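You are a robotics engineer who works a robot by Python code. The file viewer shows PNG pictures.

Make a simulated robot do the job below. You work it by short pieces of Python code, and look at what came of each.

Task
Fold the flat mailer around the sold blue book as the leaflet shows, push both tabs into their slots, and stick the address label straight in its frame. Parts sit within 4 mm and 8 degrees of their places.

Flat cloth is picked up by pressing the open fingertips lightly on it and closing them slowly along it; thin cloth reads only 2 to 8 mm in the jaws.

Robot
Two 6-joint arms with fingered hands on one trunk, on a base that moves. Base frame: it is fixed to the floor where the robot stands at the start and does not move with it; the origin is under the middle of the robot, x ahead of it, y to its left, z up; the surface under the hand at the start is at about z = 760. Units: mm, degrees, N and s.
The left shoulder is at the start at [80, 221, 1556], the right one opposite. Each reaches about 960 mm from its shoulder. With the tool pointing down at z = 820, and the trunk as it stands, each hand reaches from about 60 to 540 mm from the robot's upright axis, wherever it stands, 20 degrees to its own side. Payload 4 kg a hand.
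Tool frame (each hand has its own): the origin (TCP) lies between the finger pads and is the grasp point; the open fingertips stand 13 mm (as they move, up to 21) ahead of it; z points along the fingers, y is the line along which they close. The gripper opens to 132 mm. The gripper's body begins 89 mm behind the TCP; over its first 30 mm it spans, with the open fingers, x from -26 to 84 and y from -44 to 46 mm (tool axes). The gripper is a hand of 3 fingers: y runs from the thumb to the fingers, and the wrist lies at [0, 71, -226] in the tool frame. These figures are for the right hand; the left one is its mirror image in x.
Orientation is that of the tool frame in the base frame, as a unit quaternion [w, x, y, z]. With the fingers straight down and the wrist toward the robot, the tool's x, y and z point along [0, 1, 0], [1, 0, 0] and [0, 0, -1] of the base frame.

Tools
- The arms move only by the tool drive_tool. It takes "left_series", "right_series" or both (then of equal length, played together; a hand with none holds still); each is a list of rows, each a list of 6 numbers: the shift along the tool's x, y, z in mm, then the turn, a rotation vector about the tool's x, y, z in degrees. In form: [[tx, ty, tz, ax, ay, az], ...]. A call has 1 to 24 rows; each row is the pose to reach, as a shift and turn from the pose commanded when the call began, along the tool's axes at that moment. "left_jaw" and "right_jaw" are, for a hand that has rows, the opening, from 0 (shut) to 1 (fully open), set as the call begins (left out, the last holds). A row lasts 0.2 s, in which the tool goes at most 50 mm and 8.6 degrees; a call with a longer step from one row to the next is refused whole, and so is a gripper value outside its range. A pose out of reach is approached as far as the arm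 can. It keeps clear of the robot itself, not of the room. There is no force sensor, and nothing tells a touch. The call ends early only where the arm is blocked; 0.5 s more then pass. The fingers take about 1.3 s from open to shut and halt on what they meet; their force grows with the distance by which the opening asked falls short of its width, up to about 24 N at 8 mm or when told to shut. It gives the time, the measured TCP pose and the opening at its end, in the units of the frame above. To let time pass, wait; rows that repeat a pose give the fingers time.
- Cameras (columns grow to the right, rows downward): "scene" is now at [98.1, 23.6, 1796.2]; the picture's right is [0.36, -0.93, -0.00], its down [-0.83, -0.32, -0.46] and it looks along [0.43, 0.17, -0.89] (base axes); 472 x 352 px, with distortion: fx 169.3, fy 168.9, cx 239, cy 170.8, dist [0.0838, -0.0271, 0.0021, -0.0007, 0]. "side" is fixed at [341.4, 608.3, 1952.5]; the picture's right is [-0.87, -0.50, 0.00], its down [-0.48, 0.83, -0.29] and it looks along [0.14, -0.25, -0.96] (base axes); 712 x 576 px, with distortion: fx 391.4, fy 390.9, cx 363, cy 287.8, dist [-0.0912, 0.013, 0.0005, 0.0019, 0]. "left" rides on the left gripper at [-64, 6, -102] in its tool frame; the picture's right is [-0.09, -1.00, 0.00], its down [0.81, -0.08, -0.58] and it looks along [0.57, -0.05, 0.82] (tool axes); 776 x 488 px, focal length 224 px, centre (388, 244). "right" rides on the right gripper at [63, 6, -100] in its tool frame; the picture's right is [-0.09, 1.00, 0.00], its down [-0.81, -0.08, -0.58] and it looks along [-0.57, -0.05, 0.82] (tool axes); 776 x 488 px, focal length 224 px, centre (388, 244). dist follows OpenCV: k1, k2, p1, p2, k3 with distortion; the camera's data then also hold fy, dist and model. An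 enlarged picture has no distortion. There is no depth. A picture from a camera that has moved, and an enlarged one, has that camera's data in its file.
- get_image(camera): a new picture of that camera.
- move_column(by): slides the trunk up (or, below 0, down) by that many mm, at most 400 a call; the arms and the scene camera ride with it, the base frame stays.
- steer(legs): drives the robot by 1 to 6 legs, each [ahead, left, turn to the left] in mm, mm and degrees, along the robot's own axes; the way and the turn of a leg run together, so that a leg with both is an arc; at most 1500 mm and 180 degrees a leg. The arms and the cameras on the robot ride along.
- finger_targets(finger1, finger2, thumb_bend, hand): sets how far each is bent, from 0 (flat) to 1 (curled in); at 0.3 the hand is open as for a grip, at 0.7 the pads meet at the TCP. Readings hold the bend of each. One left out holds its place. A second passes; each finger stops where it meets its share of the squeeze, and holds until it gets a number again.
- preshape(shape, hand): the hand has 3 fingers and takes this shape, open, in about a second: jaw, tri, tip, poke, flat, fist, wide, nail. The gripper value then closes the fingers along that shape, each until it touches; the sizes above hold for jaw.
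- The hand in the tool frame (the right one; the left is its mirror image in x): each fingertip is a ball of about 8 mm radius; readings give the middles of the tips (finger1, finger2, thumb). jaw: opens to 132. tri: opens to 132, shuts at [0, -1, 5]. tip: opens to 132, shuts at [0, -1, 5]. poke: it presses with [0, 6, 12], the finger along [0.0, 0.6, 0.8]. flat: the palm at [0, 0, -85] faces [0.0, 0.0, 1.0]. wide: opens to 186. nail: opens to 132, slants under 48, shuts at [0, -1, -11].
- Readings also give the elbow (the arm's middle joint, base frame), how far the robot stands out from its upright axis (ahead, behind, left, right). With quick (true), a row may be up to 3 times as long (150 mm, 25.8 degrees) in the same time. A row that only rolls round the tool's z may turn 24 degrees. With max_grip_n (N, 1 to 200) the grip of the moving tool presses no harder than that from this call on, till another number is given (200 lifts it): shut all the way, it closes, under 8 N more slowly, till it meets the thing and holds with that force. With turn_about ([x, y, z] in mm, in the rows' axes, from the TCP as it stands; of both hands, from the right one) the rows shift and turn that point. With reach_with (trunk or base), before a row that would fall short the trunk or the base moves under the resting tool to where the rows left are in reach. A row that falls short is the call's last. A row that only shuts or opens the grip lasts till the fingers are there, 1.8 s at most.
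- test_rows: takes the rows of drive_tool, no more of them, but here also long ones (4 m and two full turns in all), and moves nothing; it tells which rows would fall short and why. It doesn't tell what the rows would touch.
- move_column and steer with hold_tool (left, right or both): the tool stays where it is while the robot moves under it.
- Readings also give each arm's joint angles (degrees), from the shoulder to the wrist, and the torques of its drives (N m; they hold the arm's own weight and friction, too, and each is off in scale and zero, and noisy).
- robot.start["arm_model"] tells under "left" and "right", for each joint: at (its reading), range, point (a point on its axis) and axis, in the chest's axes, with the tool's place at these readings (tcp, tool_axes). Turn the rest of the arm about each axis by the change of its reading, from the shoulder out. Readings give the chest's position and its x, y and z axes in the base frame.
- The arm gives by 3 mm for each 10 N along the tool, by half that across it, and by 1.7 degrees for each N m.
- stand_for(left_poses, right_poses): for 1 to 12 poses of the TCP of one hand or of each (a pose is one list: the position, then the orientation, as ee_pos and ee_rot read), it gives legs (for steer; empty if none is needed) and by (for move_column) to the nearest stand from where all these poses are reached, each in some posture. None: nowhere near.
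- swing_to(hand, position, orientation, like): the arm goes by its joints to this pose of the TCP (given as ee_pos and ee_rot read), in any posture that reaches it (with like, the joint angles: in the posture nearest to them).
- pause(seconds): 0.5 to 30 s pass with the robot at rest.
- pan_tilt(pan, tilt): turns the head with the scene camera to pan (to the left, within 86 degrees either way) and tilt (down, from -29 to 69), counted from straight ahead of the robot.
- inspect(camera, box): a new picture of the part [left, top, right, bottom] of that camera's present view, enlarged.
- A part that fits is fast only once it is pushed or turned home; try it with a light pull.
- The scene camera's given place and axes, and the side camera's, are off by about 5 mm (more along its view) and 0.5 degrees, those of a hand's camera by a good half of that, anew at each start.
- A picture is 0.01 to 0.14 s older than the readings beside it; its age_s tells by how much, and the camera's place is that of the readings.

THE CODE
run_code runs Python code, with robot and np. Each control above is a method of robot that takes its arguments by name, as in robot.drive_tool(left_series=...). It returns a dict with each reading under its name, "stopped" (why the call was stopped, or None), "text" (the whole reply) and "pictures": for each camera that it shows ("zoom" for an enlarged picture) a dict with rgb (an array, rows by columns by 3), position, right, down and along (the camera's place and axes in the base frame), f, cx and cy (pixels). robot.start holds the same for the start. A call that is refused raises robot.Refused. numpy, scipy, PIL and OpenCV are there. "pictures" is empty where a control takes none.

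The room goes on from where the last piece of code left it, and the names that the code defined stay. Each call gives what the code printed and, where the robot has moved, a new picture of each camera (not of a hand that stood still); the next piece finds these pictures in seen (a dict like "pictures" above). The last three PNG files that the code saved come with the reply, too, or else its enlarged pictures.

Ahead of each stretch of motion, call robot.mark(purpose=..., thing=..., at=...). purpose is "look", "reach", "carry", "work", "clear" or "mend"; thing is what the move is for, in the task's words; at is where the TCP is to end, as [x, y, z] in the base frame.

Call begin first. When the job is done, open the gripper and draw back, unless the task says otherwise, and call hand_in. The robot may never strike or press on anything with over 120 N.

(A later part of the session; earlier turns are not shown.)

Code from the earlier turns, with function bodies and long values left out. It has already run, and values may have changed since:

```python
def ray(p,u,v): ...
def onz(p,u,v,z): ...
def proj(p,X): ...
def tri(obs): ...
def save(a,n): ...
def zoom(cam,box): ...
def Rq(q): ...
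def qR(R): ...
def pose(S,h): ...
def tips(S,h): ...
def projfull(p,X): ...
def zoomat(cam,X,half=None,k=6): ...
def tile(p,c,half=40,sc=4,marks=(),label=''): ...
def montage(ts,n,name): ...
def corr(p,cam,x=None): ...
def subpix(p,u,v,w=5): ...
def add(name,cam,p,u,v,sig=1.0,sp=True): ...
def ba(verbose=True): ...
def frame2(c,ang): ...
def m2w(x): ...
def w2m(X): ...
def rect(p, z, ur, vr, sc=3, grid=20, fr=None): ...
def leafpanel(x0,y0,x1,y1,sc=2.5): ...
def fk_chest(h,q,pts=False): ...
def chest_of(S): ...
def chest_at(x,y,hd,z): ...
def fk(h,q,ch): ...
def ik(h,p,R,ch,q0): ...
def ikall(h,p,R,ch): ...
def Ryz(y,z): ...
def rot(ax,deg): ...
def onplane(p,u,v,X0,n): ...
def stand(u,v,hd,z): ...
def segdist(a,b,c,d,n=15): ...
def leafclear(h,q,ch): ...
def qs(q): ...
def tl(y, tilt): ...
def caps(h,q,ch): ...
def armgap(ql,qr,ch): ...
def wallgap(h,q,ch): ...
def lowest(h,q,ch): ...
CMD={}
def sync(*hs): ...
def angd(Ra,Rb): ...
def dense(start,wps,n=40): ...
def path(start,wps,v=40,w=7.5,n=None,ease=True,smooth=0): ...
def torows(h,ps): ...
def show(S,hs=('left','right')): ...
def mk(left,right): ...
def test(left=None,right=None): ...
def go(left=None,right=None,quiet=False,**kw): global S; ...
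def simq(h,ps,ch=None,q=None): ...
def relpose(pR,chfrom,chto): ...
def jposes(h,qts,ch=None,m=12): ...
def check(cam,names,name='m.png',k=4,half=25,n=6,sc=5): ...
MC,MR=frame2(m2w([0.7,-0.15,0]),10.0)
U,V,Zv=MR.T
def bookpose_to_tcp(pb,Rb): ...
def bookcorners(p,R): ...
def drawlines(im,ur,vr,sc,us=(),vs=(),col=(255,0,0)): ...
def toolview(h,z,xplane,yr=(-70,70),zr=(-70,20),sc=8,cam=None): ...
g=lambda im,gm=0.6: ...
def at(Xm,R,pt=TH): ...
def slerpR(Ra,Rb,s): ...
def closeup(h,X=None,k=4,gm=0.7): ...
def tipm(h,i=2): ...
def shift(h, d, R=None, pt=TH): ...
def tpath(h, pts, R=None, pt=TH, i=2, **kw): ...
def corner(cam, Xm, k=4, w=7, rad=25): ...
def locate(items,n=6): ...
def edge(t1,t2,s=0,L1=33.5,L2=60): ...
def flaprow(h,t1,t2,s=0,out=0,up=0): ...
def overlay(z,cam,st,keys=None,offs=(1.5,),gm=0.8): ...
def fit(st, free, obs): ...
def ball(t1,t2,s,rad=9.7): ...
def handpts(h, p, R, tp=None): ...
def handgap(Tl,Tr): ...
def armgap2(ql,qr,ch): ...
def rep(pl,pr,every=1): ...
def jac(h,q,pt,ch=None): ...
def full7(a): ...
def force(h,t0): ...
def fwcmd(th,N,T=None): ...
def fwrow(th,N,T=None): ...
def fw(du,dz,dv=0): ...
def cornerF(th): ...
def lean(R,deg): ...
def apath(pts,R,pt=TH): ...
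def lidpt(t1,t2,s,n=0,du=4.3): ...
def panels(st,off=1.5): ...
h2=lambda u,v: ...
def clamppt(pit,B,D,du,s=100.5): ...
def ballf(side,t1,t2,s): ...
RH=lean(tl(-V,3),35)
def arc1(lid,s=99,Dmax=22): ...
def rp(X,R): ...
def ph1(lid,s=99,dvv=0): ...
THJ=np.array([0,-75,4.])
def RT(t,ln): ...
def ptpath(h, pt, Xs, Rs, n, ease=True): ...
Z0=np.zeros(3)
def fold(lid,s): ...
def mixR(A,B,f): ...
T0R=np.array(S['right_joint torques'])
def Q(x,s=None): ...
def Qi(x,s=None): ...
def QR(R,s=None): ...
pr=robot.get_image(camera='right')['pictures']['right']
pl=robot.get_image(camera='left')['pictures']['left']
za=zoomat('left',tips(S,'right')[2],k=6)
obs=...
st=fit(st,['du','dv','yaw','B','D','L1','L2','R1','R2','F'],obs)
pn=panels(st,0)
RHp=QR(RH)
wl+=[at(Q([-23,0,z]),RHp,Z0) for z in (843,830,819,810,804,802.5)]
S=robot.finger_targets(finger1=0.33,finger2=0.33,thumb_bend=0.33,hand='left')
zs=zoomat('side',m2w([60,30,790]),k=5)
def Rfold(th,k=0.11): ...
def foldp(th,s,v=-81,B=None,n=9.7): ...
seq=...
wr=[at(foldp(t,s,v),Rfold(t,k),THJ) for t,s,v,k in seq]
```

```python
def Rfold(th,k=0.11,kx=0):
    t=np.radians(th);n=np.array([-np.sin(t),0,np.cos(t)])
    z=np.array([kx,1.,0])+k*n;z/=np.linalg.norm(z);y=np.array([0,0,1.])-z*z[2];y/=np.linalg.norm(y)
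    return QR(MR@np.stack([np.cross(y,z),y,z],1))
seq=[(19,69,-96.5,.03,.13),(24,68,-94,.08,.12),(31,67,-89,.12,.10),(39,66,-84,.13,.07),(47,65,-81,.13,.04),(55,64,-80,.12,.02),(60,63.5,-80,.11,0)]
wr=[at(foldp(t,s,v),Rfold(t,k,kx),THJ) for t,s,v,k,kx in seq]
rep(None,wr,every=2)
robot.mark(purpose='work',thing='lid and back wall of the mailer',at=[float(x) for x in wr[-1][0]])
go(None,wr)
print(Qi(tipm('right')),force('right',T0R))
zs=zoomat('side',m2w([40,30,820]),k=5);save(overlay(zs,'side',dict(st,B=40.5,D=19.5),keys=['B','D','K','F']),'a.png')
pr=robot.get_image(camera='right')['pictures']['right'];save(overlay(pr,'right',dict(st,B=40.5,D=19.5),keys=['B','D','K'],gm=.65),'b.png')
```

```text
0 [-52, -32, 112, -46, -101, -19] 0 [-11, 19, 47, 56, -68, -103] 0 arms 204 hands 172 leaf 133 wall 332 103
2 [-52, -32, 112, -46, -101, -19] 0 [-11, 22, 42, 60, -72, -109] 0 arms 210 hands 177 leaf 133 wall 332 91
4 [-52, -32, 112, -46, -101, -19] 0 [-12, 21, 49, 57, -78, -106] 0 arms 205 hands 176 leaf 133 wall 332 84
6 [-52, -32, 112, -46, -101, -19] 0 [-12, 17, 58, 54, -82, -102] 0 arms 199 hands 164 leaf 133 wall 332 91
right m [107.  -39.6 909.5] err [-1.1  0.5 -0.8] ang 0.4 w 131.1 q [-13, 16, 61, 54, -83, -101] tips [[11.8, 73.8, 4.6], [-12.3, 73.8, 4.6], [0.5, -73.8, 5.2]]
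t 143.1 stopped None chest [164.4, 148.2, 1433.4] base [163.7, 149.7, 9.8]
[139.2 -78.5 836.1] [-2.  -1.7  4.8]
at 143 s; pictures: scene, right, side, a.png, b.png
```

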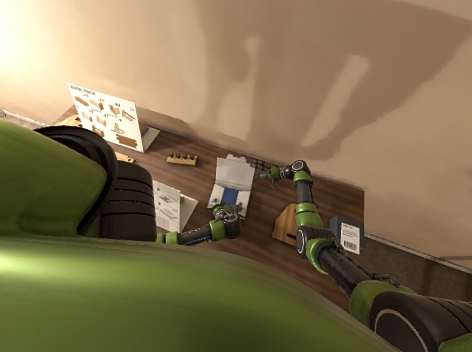

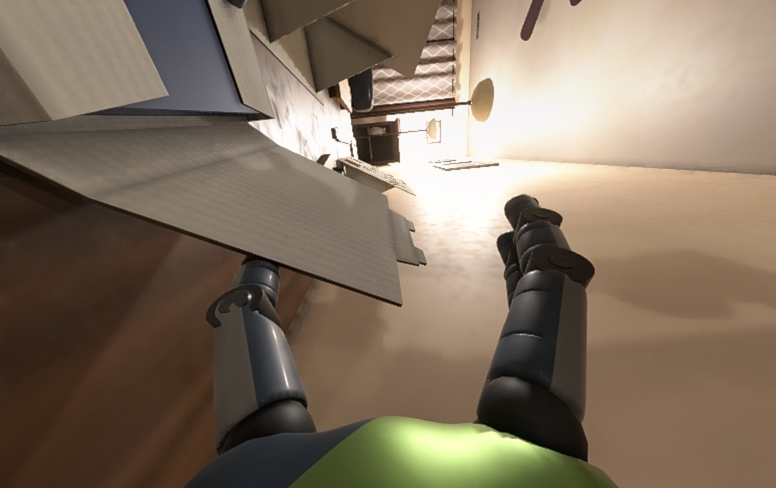

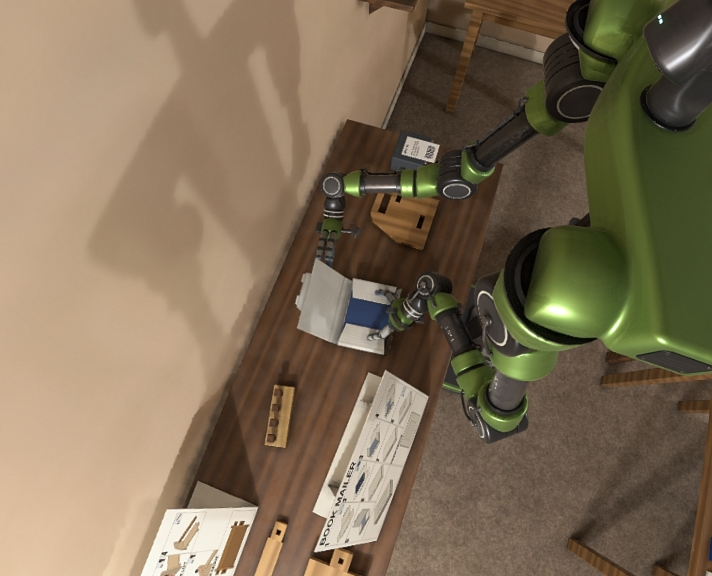

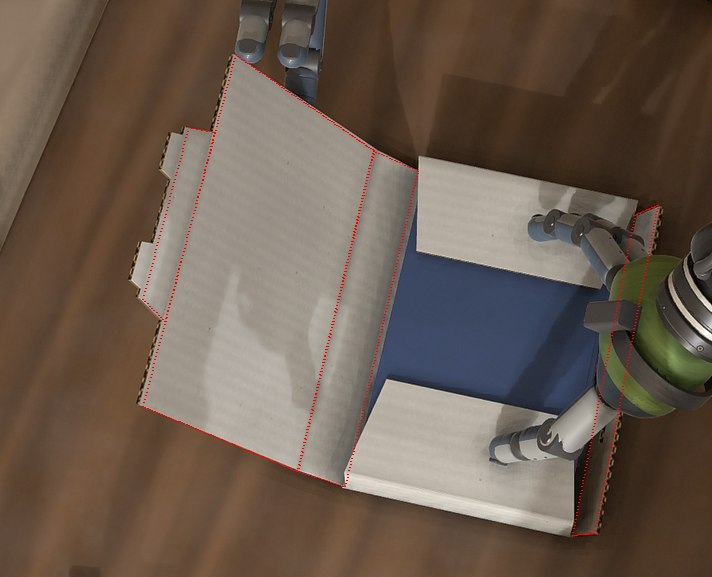

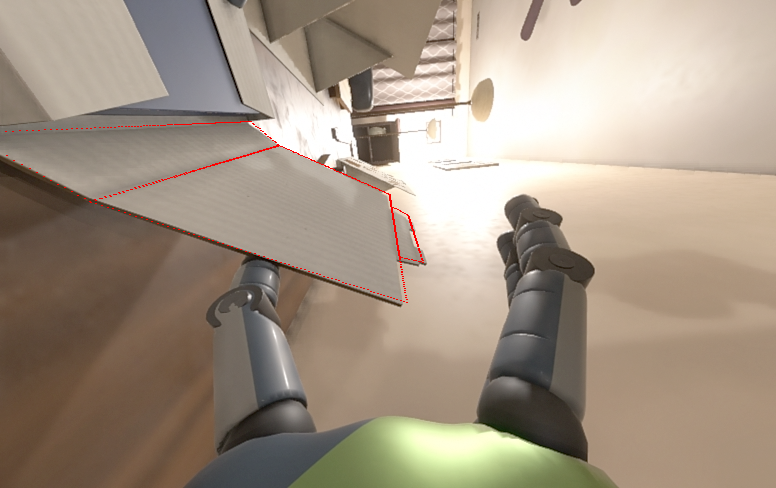

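```python
seq=[(65,63),(73,62),(82,61),(91,60.5),(100,61),(108,63),(114,68),(120,75),(126,82),(131,87),(134,90)]
wr=[at(foldp(t,s,-79),Rfold(t,.11,0),THJ) for t,s in seq]
rep(None,wr,every=5)
def lidgap(th,B,pts):
    # least distance of spheres (world) from the lid, tuck and tabs
    a,r=pts;X=Qi(w2m(a));D0=lidpt(B,th-B,0,0,0);d=np.array([np.cos(np.radians(th)),np.sin(np.radians(th))])
    s=(X[:,[0,2]]-D0)@d;n=(X[:,[0,2]]-D0)@np.array([-d[1],d[0]])
    g1=np.sqrt(np.maximum(s-149.3,0)**2+np.maximum(-s,0)**2+n**2+np.maximum(abs(X[:,1])-104,0)**2)
    g2=np.sqrt(np.maximum(s-180.3,0)**2+np.maximum(-s,0)**2+n**2+np.maximum(abs(X[:,1])-56,0)**2)
    return (np.minimum(g1,g2)-r-1.5).min()
def hand2(h,p,R,tp=None,f2=None):
    # spheres of the hand from the fingertip readings
    sx=1 if h=='right' else -1;tp=np.array(S[h+'_fingertips'] if tp is None else tp,float);L=[]
    def seg(a,b,r,n=4):
        for x in np.linspace(a,b,n): L.append(np.r_[x,r])
    for i,t in enumerate(tp):
        sg=-1 if i==2 else 1;b=np.array([t[0],sg*27,-93.]);d=t-b;l=np.linalg.norm(d);l1,l2=57,47
        a=(l1*l1-l2*l2+l*l)/(2*l);hh=np.sqrt(max(l1*l1-a*a,0));e=d/l;pn_=np.array([0,e[2],-e[1]])*sg
        k=b+a*e+hh*pn_;seg(t,t,8,1);seg(t+(k-t)*.2,k,9.5,5);seg(k,b,12,6)
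    seg([0,0,-112],[0,0,-130],40,2);seg([0,0,-130],[0,71,-226],40,5);seg([30*sx,6,-110],[66*sx,6,-103],9,4);seg([68*sx,6,-106],[70*sx,6,-108],18,1)
    L=np.array(L);return p+L[:,:3]@R.T,L[:,3]
print([ (t,round(lidgap(t,91,hand2('left',*pose(S,'left'))))) for t in (125,130,135,140,145)])
go(None,wr)
print(Qi(tipm('right')),force('right',T0R))
s2=dict(st,B=91,D=43,L1=92,L2=88,R1=90,R2=90)
zs=zoomat('side',m2w([-20,30,830]),k=5);save(overlay(zs,'side',s2,keys=['B','D','K','F']),'a.png')
pr=robot.get_image(camera='right')['pictures']['right'];save(overlay(pr,'right',s2,keys=['B','D','K'],gm=.65),'b.png')
```

```text
0 [-52, -32, 112, -46, -101, -19] 0 [-13, 16, 62, 53, -83, -100] 0 arms 196 hands 159 leaf 133 wall 331 98
5 [-52, -32, 112, -46, -101, -19] 0 [-15, 3, 86, 48, -88, -90] 0 arms 162 hands 105 leaf 133 wall 331 169
10 [-52, -32, 112, -46, -101, -19] 0 [-18, -6, 98, 46, -88, -85] 0 arms 119 hands 73 leaf 133 wall 331 223
[(125, 31), (130, 16), (135, 0), (140, -15), (145, -28)]
right m [-16.9 -45.8 947.8] err [0.6 0.  2.7] ang 0.9 w 130.7 q [-18, -6, 99, 46, -87, -85] tips [[11.8, 73.8, 4.6], [-12.3, 73.8, 4.6], [0.2, -74.3, 3.9]]
t 145.8 stopped None chest [163.8, 148.2, 1433.4] base [163.7, 149.7, 9.8]
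[ 17.5 -78.6 873.4] [-4.  -2.4 -0.9]
at 146 s; pictures: scene, right, side, a.png, b.png
```

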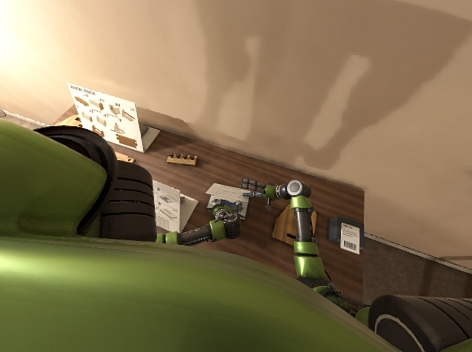

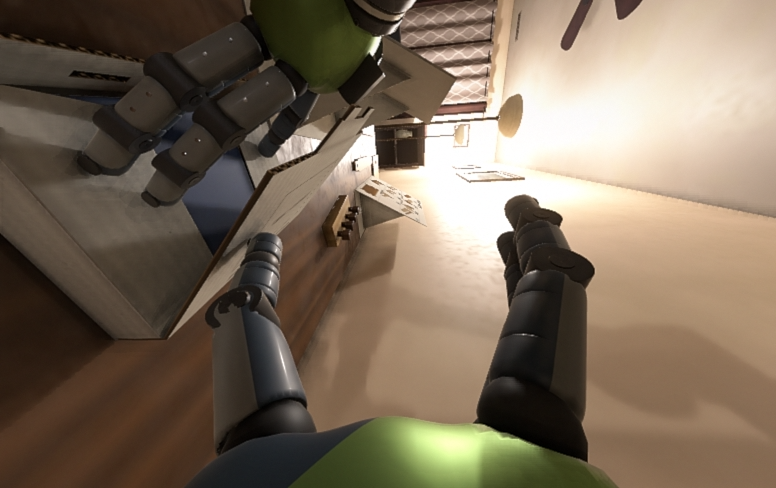

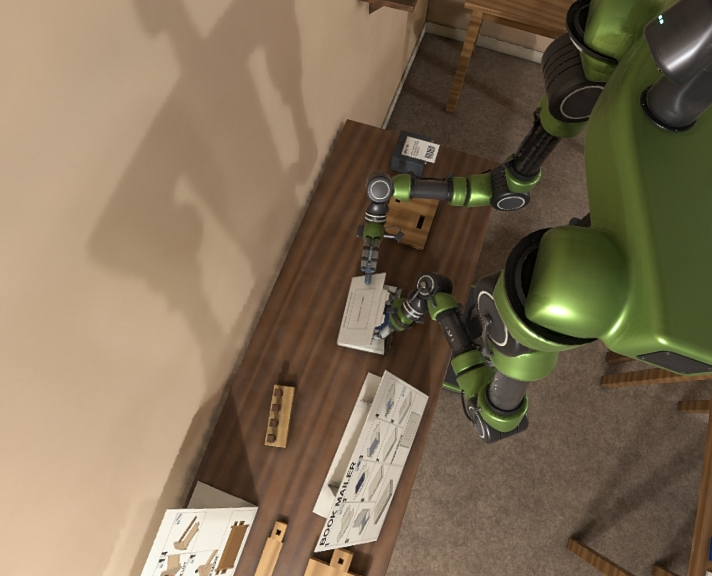

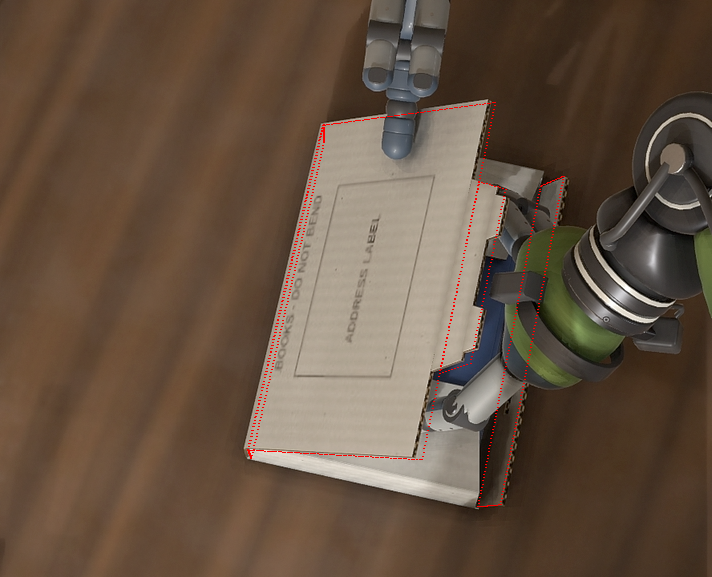

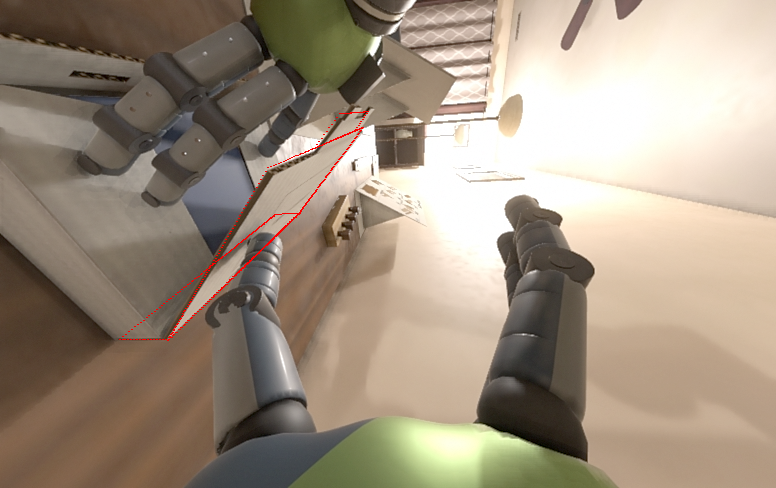

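```python
_h2=hand2
def hand2(h,p,R,tp=None):
    a,r=_h2(h,p,R,tp);sx=1 if h=='right' else -1
    b=np.linspace([-32*sx,0,-108],[-50*sx,0,-104],3)
    return np.vstack([a,p+b@R.T]),np.r_[r,[9,9,9]]
def gap2(A,B): return (np.linalg.norm(A[0][:,None]-B[0][None],axis=2)-A[1][:,None]-B[1][None]).min()
def RL(ln,t=3): return QR(lean(tl(-V,t),ln))
PT=np.array([-6,0,4.5])   # midway between the thumb and the lower finger
X0=Qi(w2m(CMD['left'][0]+CMD['left'][1]@PT));print(X0)
Lseq=[(0,1,39),(-1,2.5,45),(-2,4,51),(-3,6,55),(-5,13,55),(-16,20,55),(-38,22,55),(-62,22,55),(-84,20,55),(-98,18,55),(-104,17,55)]
Rseq=[(135,91),(137.5,93),(141,96),(144,98),(146,100),(148,101),(151,102),(156,104),(163,105),(170,105),(176,105),(180,105)]
wl=[at(Q(X0+[a,0,b]),RL(l),PT) for a,b,l in Lseq]
wr=[at(foldp(t,s,-78,n=10.1),Rfold(t,np.interp(t,[134,180],[.11,.27]),0),THJ) for t,s in Rseq]
wr.append((wr[-1][0]-[0,0,4.5],wr[-1][1]))
for i in range(len(wr)):
    l=wl[min(i,len(wl)-1)];H=hand2('left',*l);t=Rseq[min(i,len(Rseq)-1)][0]
    print(t,round(lidgap(t-1.5,91,H)),round(gap2(H,hand2('right',*wr[i]))),round((H[0][:,2]-H[1]).min()),end=' | ')
print();rep(wl,wr,every=4)
```

```text
[-25.3  -0.2 795.4]
135 -3 45 789 | 137.5 0 43 790 | 141 1 38 791 | 144 3 33 792 | 146 7 25 799 | 148 14 23 806 | 151 16 33 808 | 156 16 47 808 | 163 11 61 806 | 170 8 70 804 | 176 8 73 803 | 180 11 73 803 | 180 11 74 803 | 
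0 [-53, -31, 109, -47, -98, -13] 0 [-18, -6, 98, 45, -88, -84] 0 arms 119 hands 74 leaf 135 wall 326 224
4 [-71, -32, 103, -52, -107, 10] 0 [-20, -8, 101, 43, -87, -83] 0 arms 139 hands 67 leaf 114 wall 334 245
6 [-82, -33, 105, -46, -115, 17] 5 [-21, -9, 102, 41, -86, -82] 0 arms 156 hands 74 leaf 103 wall 363 253
7 [-86, -34, 105, -43, -115, 20] 23 [-22, -10, 102, 40, -85, -81] 0 arms 160 hands 83 leaf 99 wall 374 262
8 [-89, -35, 105, -39, -115, 23] 40 [-23, -12, 102, 38, -83, -80] 0 arms 161 hands 92 leaf 94 wall 385 272
9 [-92, -35, 104, -37, -115, 26] 50 [-25, -13, 102, 36, -81, -79] 0 arms 160 hands 97 leaf 90 wall 392 281
10 [-93, -35, 104, -36, -115, 27] 54 [-26, -13, 102, 35, -79, -77] 0 arms 158 hands 98 leaf 88 wall 395 289
11 [-93, -35, 104, -36, -115, 27] 54 [-27, -14, 101, 34, -78, -76] 0 arms 155 hands 95 leaf 88 wall 395 293
12 [-93, -35, 104, -36, -115, 27] 54 [-27, -13, 100, 34, -77, -76] 0 arms 156 hands 94 leaf 88 wall 395 293
at 146 s; pictures: none, as the robot has not moved
```

```python
def RG(psi,ln,yaw=0): return QR(rot(Zv,yaw)@lean(rot(Zv,psi)@tl(-V,0),ln))
ch=chest_of(S);q0=np.array(S['left_joint angles'])
TJ=np.array([0,-40,4.])
for psi in (0,30,60,90):
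    for ln,yaw in ((35,0),(50,0),(50,-20)):
        o=[]
        for X in ([-100,32,781],[-112,-32,806],[-82,72,786]):
            p,R=at(Q(X),RG(psi,ln,yaw),TJ);q,e=simq('left',[(p,R)])[0][:2]
            o.append('%s e%d leaf%d'%(qs(q),e,leafclear('left',q,ch)))
        print(psi,ln,yaw,' | '.join(o))
```

```text
0 35 0 [-77, -31, 106, -33, -115, 5] e0 leaf110 | [-77, -26, 106, -34, -115, 1] e31 leaf117 | [-67, -36, 109, -38, -108, -2] e0 leaf108
0 50 0 [-87, -29, 97, -36, -115, 22] e20 leaf93 | [-85, -24, 98, -39, -115, 17] e46 leaf106 | [-86, -34, 101, -37, -115, 22] e4 leaf95
0 50 -20 [-107, -35, 101, -35, -115, 24] e10 leaf64 | [-101, -30, 102, -42, -115, 14] e18 leaf85 | [-107, -41, 104, -34, -113, 26] e10 leaf64
30 35 0 [-60, -33, 113, -23, -107, 17] e0 leaf134 | [-68, -26, 112, -20, -115, 23] e10 leaf126 | [-46, -37, 115, -28, -100, 5] e0 leaf102
30 50 0 [-80, -33, 108, -25, -109, 42] e0 leaf108 | [-83, -26, 107, -25, -115, 42] e10 leaf113 | [-69, -39, 111, -30, -102, 34] e0 leaf104
30 50 -20 [-93, -40, 110, -28, -102, 38] e0 leaf95 | [-93, -32, 112, -29, -110, 34] e0 leaf99 | [-82, -46, 113, -33, -94, 32] e0 leaf75
60 35 0 [-41, -36, 118, -11, -97, 25] e0 leaf127 | [-57, -30, 119, -7, -107, 39] e0 leaf138 | [-23, -38, 120, -15, -92, 8] e0 leaf86
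60 50 0 [-65, -40, 116, -18, -91, 54] e0 leaf130 | [-75, -32, 117, -16, -102, 61] e0 leaf122 | [-45, -44, 118, -22, -82, 36] e0 leaf88
60 50 -20 [-65, -46, 118, -22, -79, 37] e0 leaf104 | [-78, -38, 120, -20, -93, 46] e0 leaf125 | [-24, -50, 119, -24, -62, 1] e0 leaf62
90 35 0 [-18, -40, 121, 2, -86, 26] e0 leaf104 | [-43, -36, 124, 4, -91, 51] e0 leaf150 | [3, -40, 122, 0, -87, 5] e0 leaf61
90 50 0 [-43, -47, 120, -8, -67, 54] e0 leaf109 | [-68, -40, 122, -10, -80, 77] e0 leaf144 | [-3, -48, 121, -2, -63, 11] e0 leaf67
90 50 -20 [-10, -49, 120, 1, -61, -3] e0 leaf84 | [-58, -45, 124, -7, -72, 47] e0 leaf149 | [28, -47, 121, 7, -67, -43] e0 leaf41
at 146 s; pictures: none, as the robot has not moved
```

```python
def RG(psi,ln,yaw=0): return QR(rot(Zv,yaw)@lean(rot(Zv,psi)@tl(-V,0),ln))
L1s=[(0,1,39),(-2,2.5,44),(-5,4,48),(-8,5.5,50)];R1s=[(134.5,91),(137,93),(140,96),(143,98)]
wl1=[at(Q(X0+[a,0,b]),RL(l),PT) for a,b,l in L1s]
wr1=[at(foldp(t,s,-78,n=10.1),Rfold(t,np.interp(t,[134,180],[.11,.27]),0),THJ) for t,s in R1s]
L2s=[(-10,0,13,1),(-21,0,21,6),(-42,2,25,13),(-68,5,27,21),(-92,8,28,29),(-112,11,30,37),(-124,14,32,45),(-130,16,34,53),(-132,17,35,60),(-132,17,35,63)]
R2s=[(144,99),(145,100),(146,101),(149,102),(153,103),(159,104),(166,105),(172,105),(177,105),(180,105)]
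wl2=[at(Q(X0+[a,v_,b]),RG(ps,50)@rot([1,0,0],0),PT) for a,v_,b,ps in L2s]
wr2=[at(foldp(t,s,-78,n=10.1),Rfold(t,np.interp(t,[134,180],[.11,.27]),0),THJ) for t,s in R2s]
wr2.append((wr2[-1][0]-[0,0,4.5],wr2[-1][1]));wl2.append(wl2[-1])
tp60=[[-12,38,5],[12,38,5],[0,-39,4]]
for l,r,(t,s),k in zip(wl1+wl2,wr1+wr2,R1s+R2s+R2s[-1:],range(99)):
    H=hand2('left',*l,tp=None if k<7 else tp60)
    print(t,round(lidgap(t-1.5,91,H)),round(gap2(H,hand2('right',*r))),round((H[0][:,2]-H[1]).min()),end=' | ')
print();rep(wl1+wl2,wr1+wr2,every=2)
print([round(angd(a[1],b[1]),1) for a,b in zip(wl1+wl2,(wl1+wl2)[1:])])
```

```text
134.5 -2 46 789 | 137 1 44 790 | 140 0 41 791 | 143 1 37 793 | 144 6 30 798 | 145 16 24 807 | 146 17 30 805 | 149 17 68 808 | 153 19 84 805 | 159 13 99 803 | 166 14 107 802 | 172 29 112 801 | 177 41 116 799 | 180 49 114 798 | 180 49 112 798 | 
0 [-53, -31, 109, -47, -98, -13] 0 [-18, -6, 98, 45, -88, -84] 0 arms 120 hands 75 leaf 135 wall 326 224
2 [-64, -32, 105, -50, -102, 1] 0 [-19, -7, 100, 44, -88, -84] 0 arms 134 hands 76 leaf 124 wall 332 234
4 [-68, -31, 105, -49, -109, 4] 0 [-19, -8, 101, 43, -87, -83] 0 arms 126 hands 67 leaf 119 wall 334 241
6 [-76, -33, 110, -38, -114, 20] 0 [-20, -9, 101, 43, -87, -83] 0 arms 145 hands 75 leaf 116 wall 356 246
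7 [-82, -35, 113, -29, -115, 34] 6 [-20, -9, 102, 42, -87, -82] 0 arms 162 hands 87 leaf 111 wall 373 250
8 [-90, -37, 114, -20, -115, 50] 7 [-21, -10, 102, 41, -86, -82] 0 arms 178 hands 101 leaf 102 wall 391 257
10 [-103, -39, 118, -7, -111, 78] 0 [-24, -12, 102, 37, -83, -79] 0 arms 200 hands 114 leaf 86 wall 418 276
12 [-107, -42, 121, -4, -102, 93] 1 [-26, -13, 102, 34, -79, -77] 0 arms 210 hands 110 leaf 82 wall 421 290
14 [-107, -42, 121, -4, -100, 96] 1 [-27, -13, 100, 34, -77, -76] 0 arms 213 hands 106 leaf 82 wall 420 293
[np.float64(5.0), np.float64(4.0), np.float64(2.0), np.float64(3.2), np.float64(5.0), np.float64(7.0), np.float64(8.0), np.float64(8.0), np.float64(8.0), np.float64(8.0), np.float64(8.0), np.float64(7.0), np.float64(3.0), np.float64(0.0)]
at 146 s; pictures: none, as the robot has not moved
```

```python
robot.mark(purpose='work',thing='lid of the mailer',at=[float(x) for x in wr2[-1][0]])
go(wl1,wr1)
print([np.round(Qi(tipm('left',i)),1) for i in range(3)],Qi(tipm('right')),force('right',T0R))
L2s=[(-10,0,13,1,0),(-21,1,21,7,-1),(-42,5,25,15,-4),(-66,10,27,23,-7),(-88,15,28,31,-10),(-106,19,30,38,-12),(-117,22,32,46,-12),(-122,24,34,54,-12),(-124,25,35,61,-11),(-124,25,35,64,-10)]
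wl2=[at(Q(X0+[a,v_,b]),RG(ps,50,yw),PT) for a,v_,b,ps,yw in L2s];wl2.append(wl2[-1])
for l,r,(t,s),k in zip(wl2,wr2,R2s+R2s[-1:],range(99)):
    H=hand2('left',*l,tp=None if k<3 else tp60)
    print(t,round(lidgap(t-1.5,91,H)),round(gap2(H,hand2('right',*r))),round((H[0][:,2]-H[1]).min()),end=' | ')
print();rep(wl2,wr2,every=2)
s2=dict(st,B=91,D=51,L1=92,L2=88,R1=90,R2=90)
pr=robot.get_image(camera='right')['pictures']['right'];save(overlay(pr,'right',s2,keys=['B','D','K'],gm=.65),'b.png')
```

```text
left m [-76.5  23.6 811.1] err [-0.3 -0.8  2.7] ang 1.2 w 129.8 q [-69, -33, 106, -49, -105, 6] tips [[-11.7, 73.1, 3.8], [12.2, 69.6, 4.6], [-0.5, -70.6, 4.1]]
right m [-32.2 -43.9 941.1] err [2.5 0.5 0.6] ang 0.5 w 131.1 q [-20, -8, 102, 43, -87, -83] tips [[11.8, 73.8, 4.6], [-12.3, 73.8, 4.6], [-0.2, -74.4, 3.4]]
t 147.2 stopped None chest [165.1, 147.4, 1432.2] base [163.8, 149.7, 9.8]
[array([-40.6, -74.1, 803.6]), array([-24.5, -70.3, 821.3]), array([-27.9,  69.4, 804.3])] [  2.8 -78.1 866.8] [-3.1 -3.6 -1. ]
144 6 30 797 | 145 16 24 806 | 146 17 34 803 | 149 18 72 807 | 153 19 88 804 | 159 12 100 803 | 166 11 109 801 | 172 27 114 800 | 177 39 115 799 | 180 47 112 798 | 180 47 110 798 | 
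0 [-68, -31, 105, -49, -109, 4] 0 [-20, -8, 101, 43, -87, -83] 0 arms 126 hands 67 leaf 118 wall 334 241
2 [-76, -36, 112, -38, -111, 20] 0 [-20, -9, 101, 43, -87, -83] 0 arms 156 hands 78 leaf 118 wall 360 246
4 [-96, -42, 117, -21, -112, 49] 0 [-21, -10, 102, 41, -86, -82] 0 arms 201 hands 105 leaf 95 wall 401 257
6 [-107, -45, 120, -10, -106, 71] 7 [-24, -12, 103, 37, -83, -79] 0 arms 215 hands 116 leaf 79 wall 416 276
7 [-107, -46, 122, -8, -101, 77] 10 [-25, -13, 102, 36, -81, -78] 0 arms 216 hands 112 leaf 81 wall 414 284
8 [-107, -47, 123, -7, -97, 84] 10 [-26, -13, 102, 34, -79, -76] 0 arms 218 hands 111 leaf 82 wall 412 290
9 [-107, -48, 123, -7, -95, 87] 9 [-27, -14, 101, 34, -78, -75] 0 arms 219 hands 108 leaf 82 wall 411 293
10 [-107, -48, 123, -7, -95, 87] 9 [-27, -14, 101, 34, -77, -76] 0 arms 221 hands 106 leaf 82 wall 411 293
at 147 s; pictures: scene, right, left, side, b.png
```

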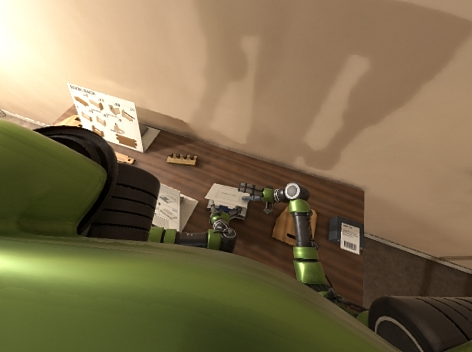

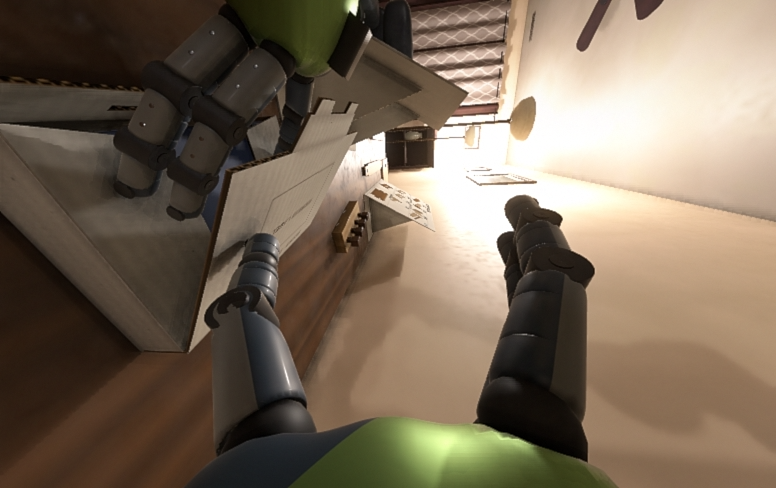

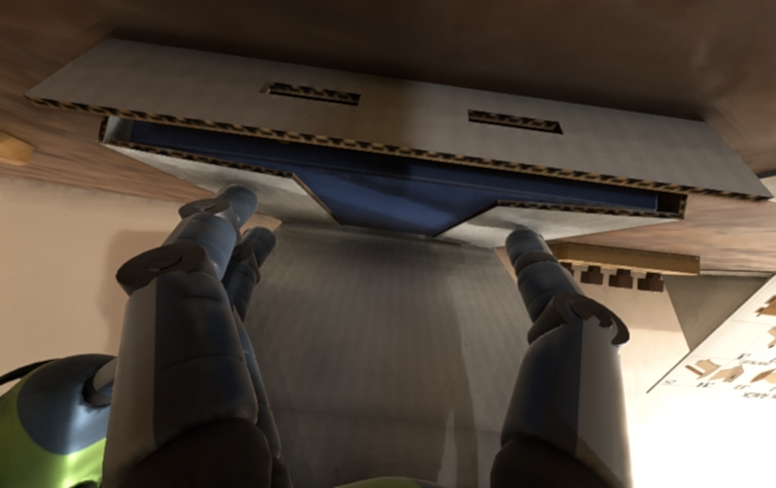

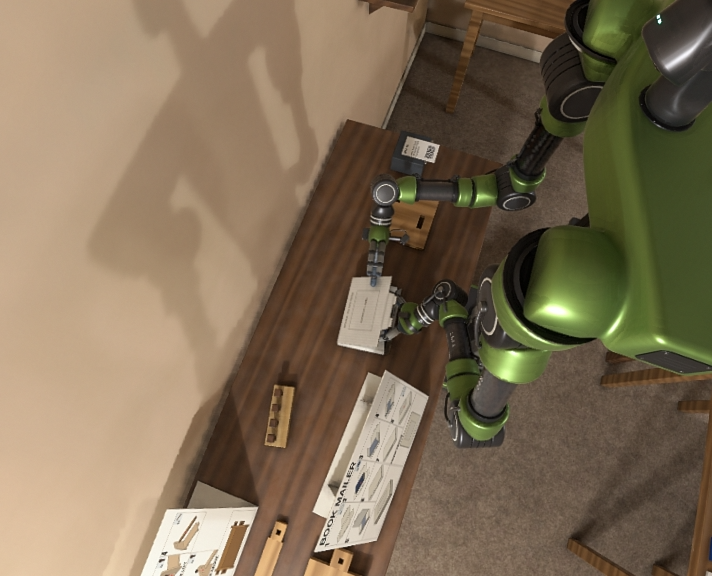

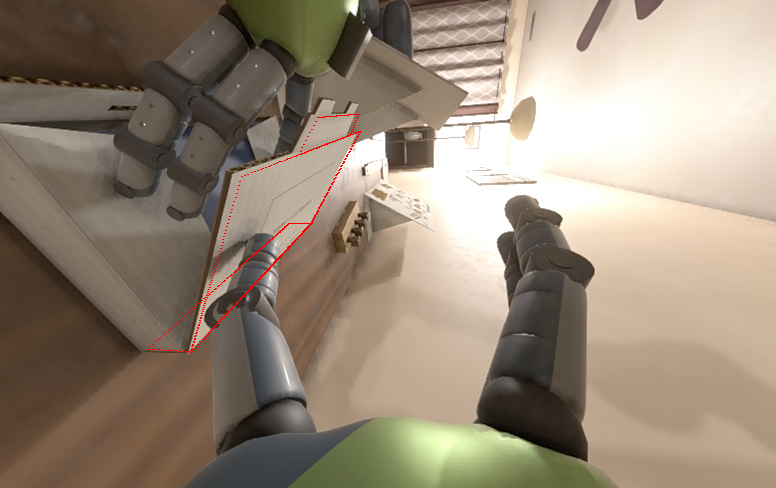

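```python
L2s=[(-10,0,13,1,0,50),(-21,1,21,7,-1,50),(-41,6,25,15,-3,49),(-63,13,27,23,-5,47),(-83,20,28,30,-6,44),(-99,26,30,37,-6,42),(-108,30,31,44,-5,41),(-112,33,32,51,-4,41),(-113,35,33,58,-3,42),(-113,35,33,62,-2,43)]
wl2=[at(Q(X0+[a,v_,b]),RG(ps,ln,yw),PT) for a,v_,b,ps,yw,ln in L2s];wl2.append(wl2[-1])
for l,r,(t,s),k in zip(wl2,wr2,R2s+R2s[-1:],range(99)):
    H=hand2('left',*l,tp=None if k<3 else tp60)
    print(t,round(lidgap(t-.5,91,H)),round(gap2(H,hand2('right',*r))),round((H[0][:,2]-H[1]).min()),end=' | ')
print();rep(wl2,wr2,every=1);test(wl2,wr2)
```

```text
144 7 30 797 | 145 12 24 806 | 146 12 32 803 | 149 9 70 808 | 153 8 85 806 | 159 -1 96 805 | 166 -1 103 804 | 172 13 106 802 | 177 30 103 801 | 180 40 102 799 | 180 40 100 799 | 
0 [-68, -31, 105, -49, -109, 4] 0 [-20, -8, 101, 43, -87, -83] 0 arms 126 hands 67 leaf 118 wall 334 241
1 [-70, -33, 108, -45, -110, 10] 0 [-20, -8, 101, 43, -87, -83] 0 arms 134 hands 66 leaf 120 wall 341 243
2 [-74, -36, 112, -38, -111, 19] 0 [-20, -9, 101, 43, -87, -83] 0 arms 152 hands 76 leaf 120 wall 357 246
3 [-79, -39, 116, -30, -111, 28] 0 [-21, -9, 102, 42, -87, -82] 0 arms 169 hands 89 leaf 120 wall 375 250
4 [-81, -41, 119, -23, -110, 35] 0 [-21, -10, 102, 41, -86, -82] 0 arms 180 hands 99 leaf 115 wall 389 257
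5 [-83, -44, 122, -16, -108, 43] 0 [-23, -11, 103, 39, -85, -81] 0 arms 187 hands 105 leaf 114 wall 399 266
6 [-83, -45, 123, -12, -105, 50] 0 [-24, -12, 103, 37, -83, -79] 0 arms 190 hands 101 leaf 115 wall 402 276
7 [-82, -46, 125, -9, -102, 56] 0 [-25, -13, 102, 36, -81, -78] 0 arms 194 hands 100 leaf 115 wall 401 284
8 [-83, -48, 125, -7, -97, 64] 0 [-26, -13, 102, 34, -79, -76] 0 arms 200 hands 99 leaf 115 wall 400 290
9 [-84, -48, 125, -6, -95, 69] 0 [-27, -14, 101, 34, -78, -75] 0 arms 202 hands 98 leaf 116 wall 399 293
10 [-84, -48, 125, -6, -95, 69] 0 [-27, -14, 101, 34, -77, -76] 0 arms 204 hands 97 leaf 116 wall 399 293
every row is in reach
left fingertips at the last pose, as now bent (base frame): [[371.0, 339.0, 871.0], [371.0, 363.0, 876.0], [265.0, 391.0, 788.0]]
right fingertips at the last pose, as now bent (base frame): [[430.0, 324.0, 948.0], [452.0, 331.0, 948.0], [453.0, 290.0, 804.0]]
at 147 s; pictures: scene, side
```

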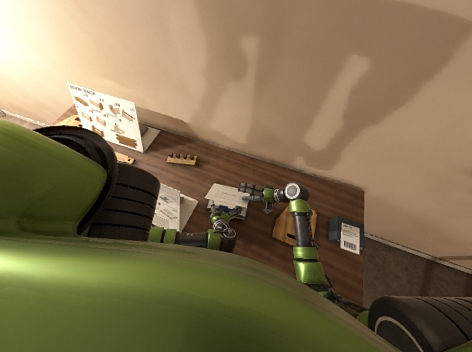

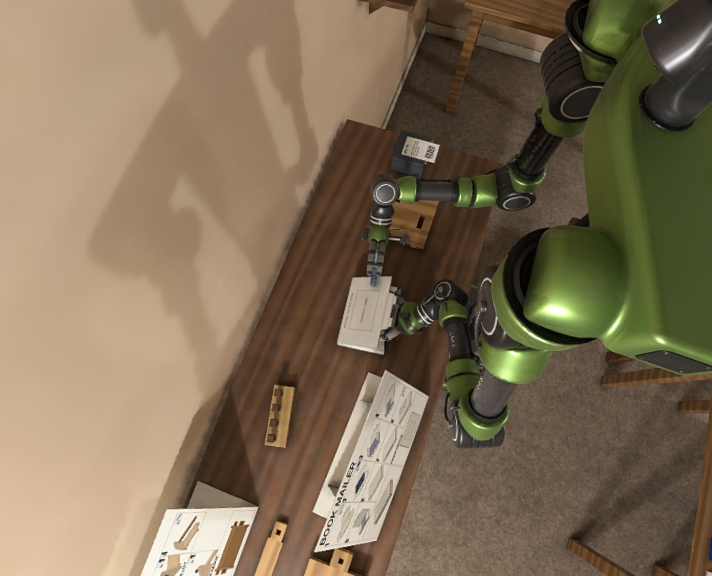

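```python
L2s=[(-10,0,13,1,0,50),(-22,1,21,7,-1,50),(-44,6,25,15,-3,49),(-69,13,27,23,-5,47),(-93,20,28,30,-6,45),(-111,26,30,37,-6,43),(-120,30,31,44,-5,42),(-121,33,32,51,-4,42),(-118,35,34,58,-3,42),(-116,35,36,62,-2,43)]
wl2=[at(Q(X0+[a,v_,b]),RG(ps,ln,yw),PT) for a,v_,b,ps,yw,ln in L2s];wl2.append(wl2[-1])
R2s=[(144,98),(145,98),(146.5,98),(149,98),(153,98),(159,98),(166,98),(172,98),(177,98),(180,98)]
wr2=[at(foldp(t,s,-78,n=10.1),Rfold(t,np.interp(t,[134,180],[.11,.27]),0),THJ) for t,s in R2s]
wr2.append((wr2[-1][0]-[0,0,4.5],wr2[-1][1]))
print([round(lidgap(t-.5,91,hand2('left',*l,tp=None if k<3 else tp60))) for k,(l,(t,s)) in enumerate(zip(wl2,R2s))])
rep(wl2,wr2,every=5)
go(wl2,wr2,left_jaw=60/186)
T0L=np.array(S['left_joint torques'])
print(S['left_shape'],[np.round(Qi(tipm('left',i)),1) for i in range(3)],Qi(tipm('right')),force('right',T0R))
s2=dict(st,B=91,D=89,L1=92,L2=88,R1=90,R2=90)
zs=zoomat('side',m2w([-50,30,800]),k=6);save(overlay(zs,'side',s2,keys=['B','D','K','F','TL','TR'],offs=(-1.5,)),'a.png')
```

```text
[7, 13, 13, 14, 17, 10, 7, 20, 32, 43]
0 [-68, -31, 105, -49, -109, 4] 0 [-20, -8, 101, 43, -87, -83] 0 arms 126 hands 67 leaf 118 wall 334 241
5 [-92, -43, 121, -12, -110, 52] 0 [-22, -10, 101, 39, -85, -81] 0 arms 202 hands 119 leaf 109 wall 412 260
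10 [-86, -48, 126, -5, -96, 71] 0 [-26, -13, 100, 34, -77, -76] 0 arms 212 hands 104 leaf 118 wall 402 286
left m [-190.3   50.   835.8] err [-0.6  0.3 -0.8] ang 0.3 w 59.8 q [-91, -48, 126, -4, -96, 76] tips [[-11.9, 38.3, 5.2], [12.4, 37.8, 5.1], [0.8, -39.3, 4.1]]
right m [-62.3 -37.5 879.5] err [-0.8 -1.   2. ] ang 0.5 w 131.1 q [-27, -14, 102, 33, -78, -75] tips [[11.8, 73.8, 4.6], [-12.3, 73.8, 4.6], [-0.4, -70.8, 5.8]]
t 150.1 stopped None chest [164.6, 147.3, 1432.2] base [163.7, 149.7, 9.8]
wide [array([-119.6,   11.1,  851.4]), array([-110.9,   32.6,  859. ]), array([-164.2,   60.3,  809.2])] [-26.8 -76.6 809.7] [-2.6  0.3 -8.8]
at 150 s; pictures: scene, right, left, side, a.png
```

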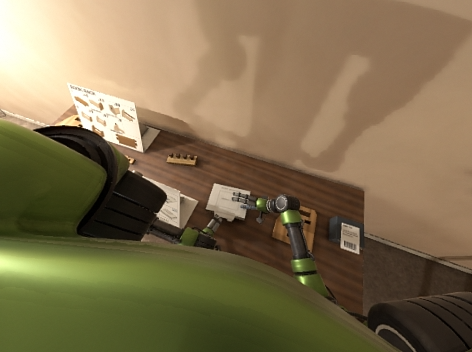

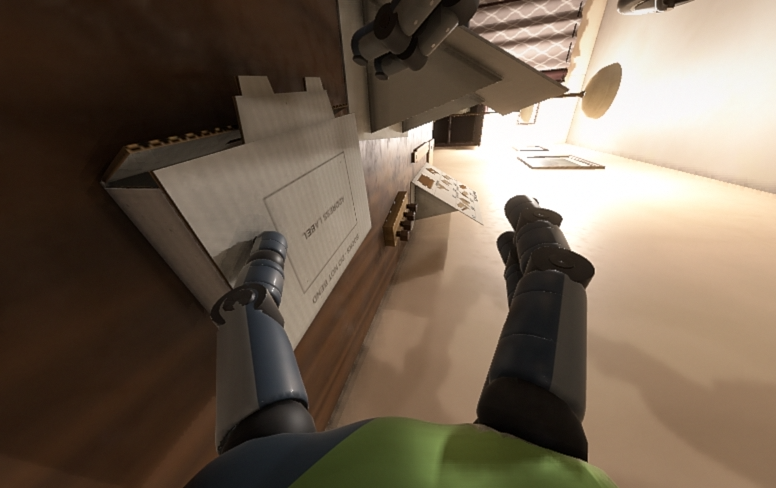

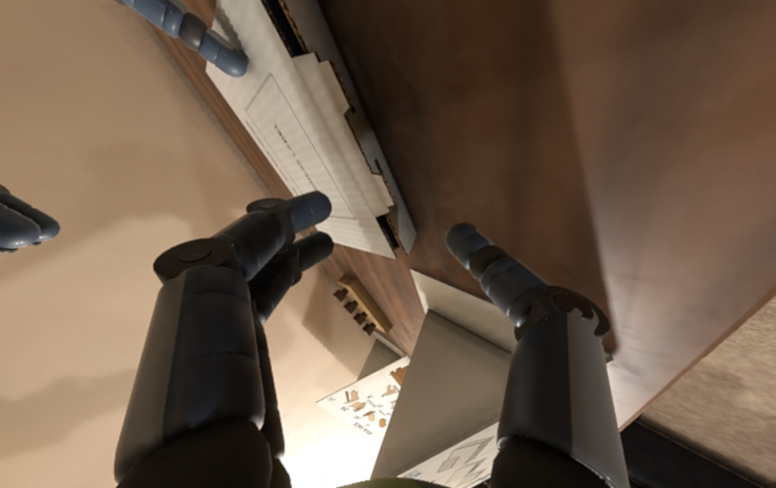

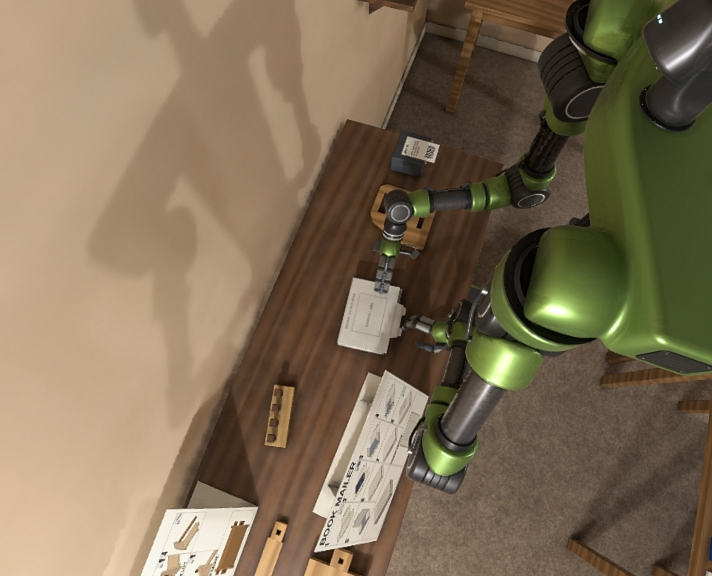

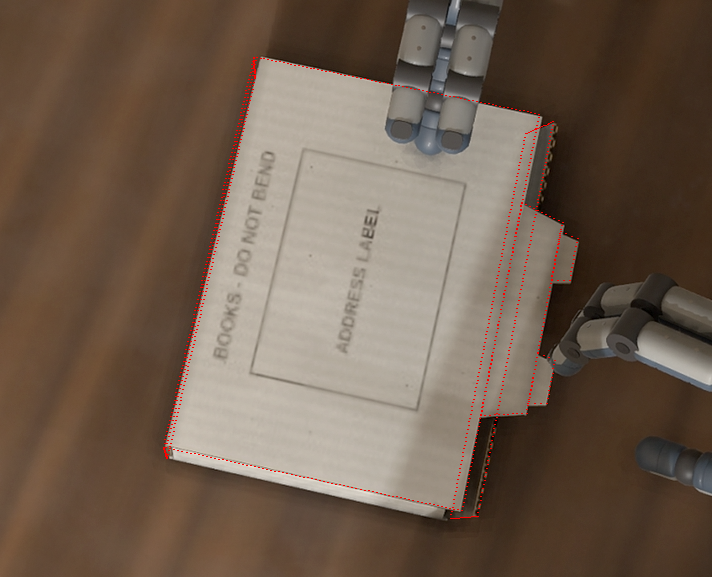

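```python
st.update(s2)
zl=zoomat('left',m2w(Q([-90,0,790])),k=2);zr=zoomat('right',m2w(Q([-70,-50,790])),k=2.4)
save(g(zl['rgb'],.55),'a.png');save(g(zr['rgb'],.55),'b.png')
save(np.vstack([overlay(zl,'left',st,keys=['D','K','F','TL','TR','SL','SR'],offs=(-1.5,),gm=.55),overlay(zr,'right',st,keys=['D','K','F','TL','TR','R1'],offs=(-1.5,),gm=.55)]),'c.png')
```

```text
at 150 s; pictures: a.png, b.png, c.png
```

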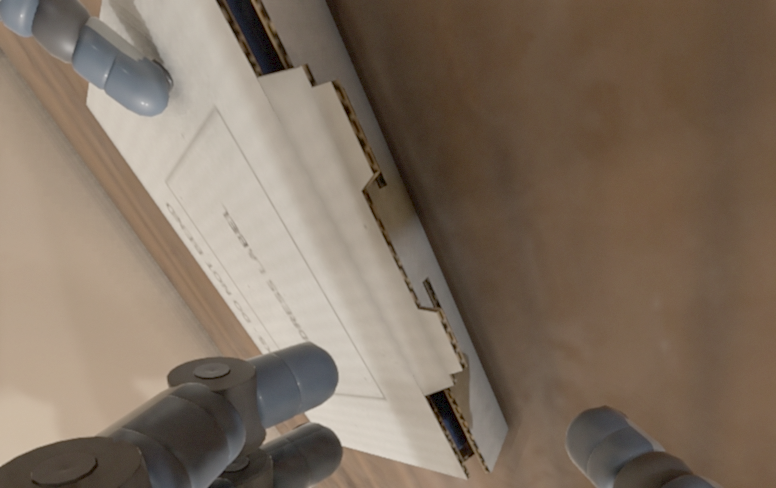

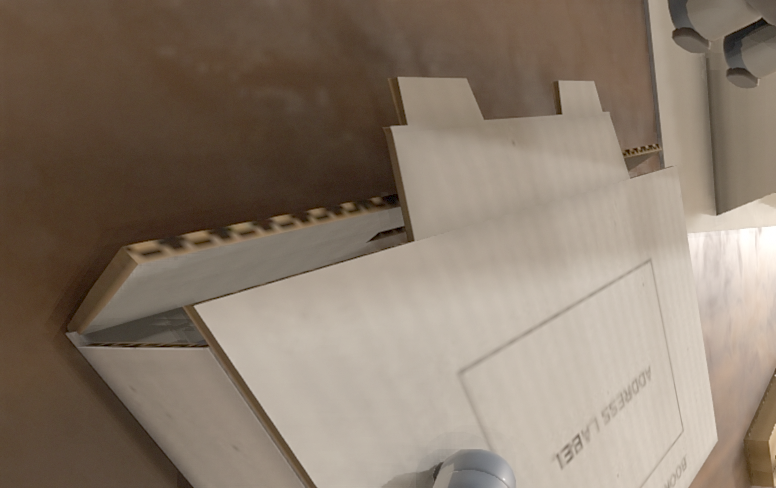

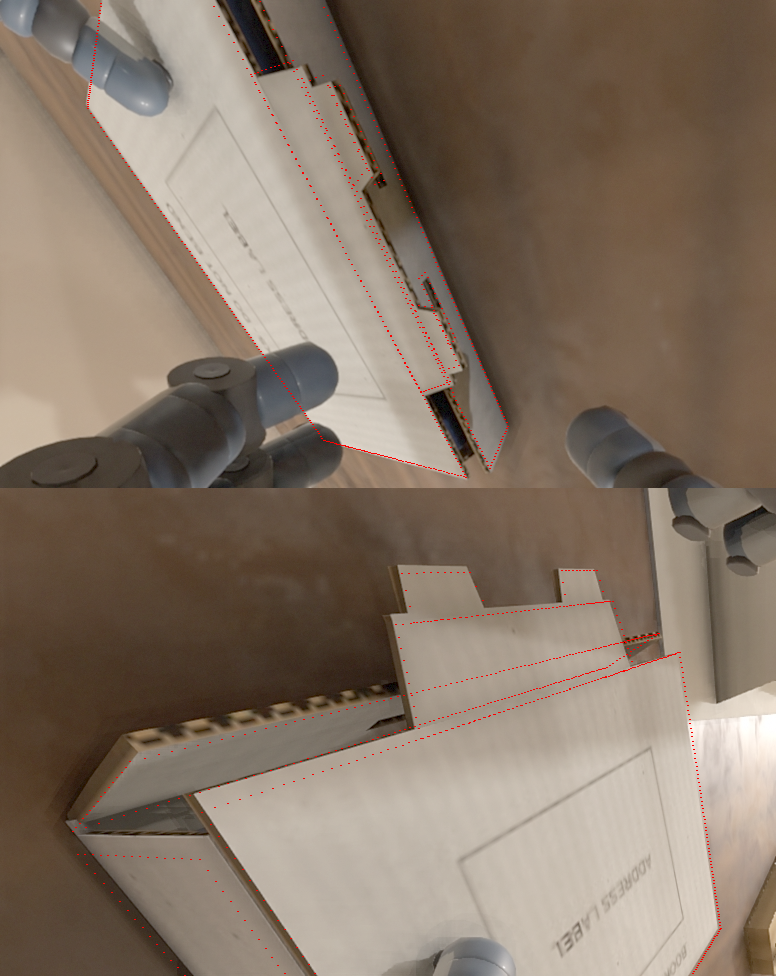

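```python
o=-1.5
obs=[(zr,'right','D',1,o,195,305),(zr,'right','D',2,o,676,167),(zr,'right','K',0,o,414,241),(zr,'right','K',1,o,391,127),(zr,'right','K',2,o,609,112),(zr,'right','TR',1,o,398,77),(zr,'right','TR',2,o,466,78),(zr,'right','TL',1,o,560,81),(zr,'right','TL',2,o,595,81),(zr,'right','F',1,o,124,247),(zr,'right','F',0,o,66,331),(zr,'right','D',3,o,717,441),
(zl,'left','K',0,o,258,77),(zl,'left','K',1,o,301,67),(zl,'left','TR',1,o,331,82),(zl,'left','TR',2,o,374,176),(zl,'left','K',3,o,426,396),(zl,'left','D',2,o,466,477),(zl,'left','F',2,o,491,472),(zl,'left','F',3,o,508,427),(zl,'left','D',0,o,86,103),(zl,'left','TL',1,o,436,310),(zl,'left','TL',2,o,462,369),
(zs,'side','D',0,o,260,58),(zs,'side','D',1,o,541,117),(zs,'side','D',2,o,459,511),(zs,'side','D',3,o,168,447),(zs,'side','TR',1,o,579,242),(zs,'side','TL',2,o,546,404)]
st=fit(st,['du','dv','yaw','B','D','K','F'],obs)
print('left only');stL=fit(st,['du','dv','yaw','D'],[x for x in obs if x[1]=='left'])
print('right only');stR=fit(st,['du','dv','yaw','D'],[x for x in obs if x[1]=='right'])
pn=panels(st,0)
for k in ('K','TL','TR','SL','F'): print(k,np.round(Qi(pn[k]),1).tolist())
print(Qi(tipm('right')))
```

```text
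{'du': -44.9, 'dv': 28.8, 'yaw': 6.8, 'B': 90.4, 'D': 90.1, 'K': -1.1, 'F': 67.2} res mm [-0.1  0.3  0.5 -0.9  0.6  0.2  0.5  0.2  0.7 -0.   0.4  0.   0.5  0.1  0.  -0.2  0.1 -0.  -0.2  0.3  0.5 -0.9  1.5  0.   0.1 -0.4  0.1 -1.   0.2 -0.8 -0.1
 -1.1 -0.8 -1.2  0.8 -0.1  0.  -0.9 -0.2  0.2 -0.2  0.6  0.1  0.   0.1 -0.5  0.2 -0.8  0.5  0.4  0.4  1.  -1.6 -0.5 -0.2  0.3 -0.1  1.3]
left only
{'du': -45.0, 'dv': 28.9, 'yaw': 6.6, 'D': 90.0} res mm [ 0.2  0.1  0.2 -0.4  0.2 -0.1 -0.  -0.4 -1.  -0.6  0.6  0.5  0.  -0.6 -0.2  0.6 -0.2  0.3  0.   0.8 -0.   0.2]
right only
{'du': -44.8, 'dv': 28.5, 'yaw': 6.7, 'D': 90.2} res mm [-0.6  0.3  0.2 -0.7  0.2  0.2  0.1  0.2  0.4  0.2 -0.   0.   0.2  0.2 -0.3 -0.1 -0.3  0.2 -0.4  0.2  0.2 -0.9  1.4  0.4]
K [[-77.3, -56.0, 797.1], [-99.3, -50.0, 797.3], [-99.3, 50.0, 797.3], [-77.3, 56.0, 797.1]]
TL [[-99.3, 19.0, 797.3], [-108.3, 21.0, 797.4], [-108.3, 43.0, 797.4], [-99.3, 45.0, 797.3]]
TR [[-99.3, -45.0, 797.3], [-108.3, -43.0, 797.4], [-108.3, -21.0, 797.4], [-99.3, -19.0, 797.3]]
SL [[-76.8, 17.3, 772.3], [-79.4, 17.3, 778.3], [-79.4, 46.7, 778.3], [-76.8, 46.7, 772.3]]
F [[-72.3, -104.0, 761.5], [-85.0, -104.0, 791.7], [-85.0, 104.0, 791.7], [-72.3, 104.0, 761.5]]
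[-24.5 -77.2 809.7]
at 150 s; pictures: none, as the robot has not moved
```

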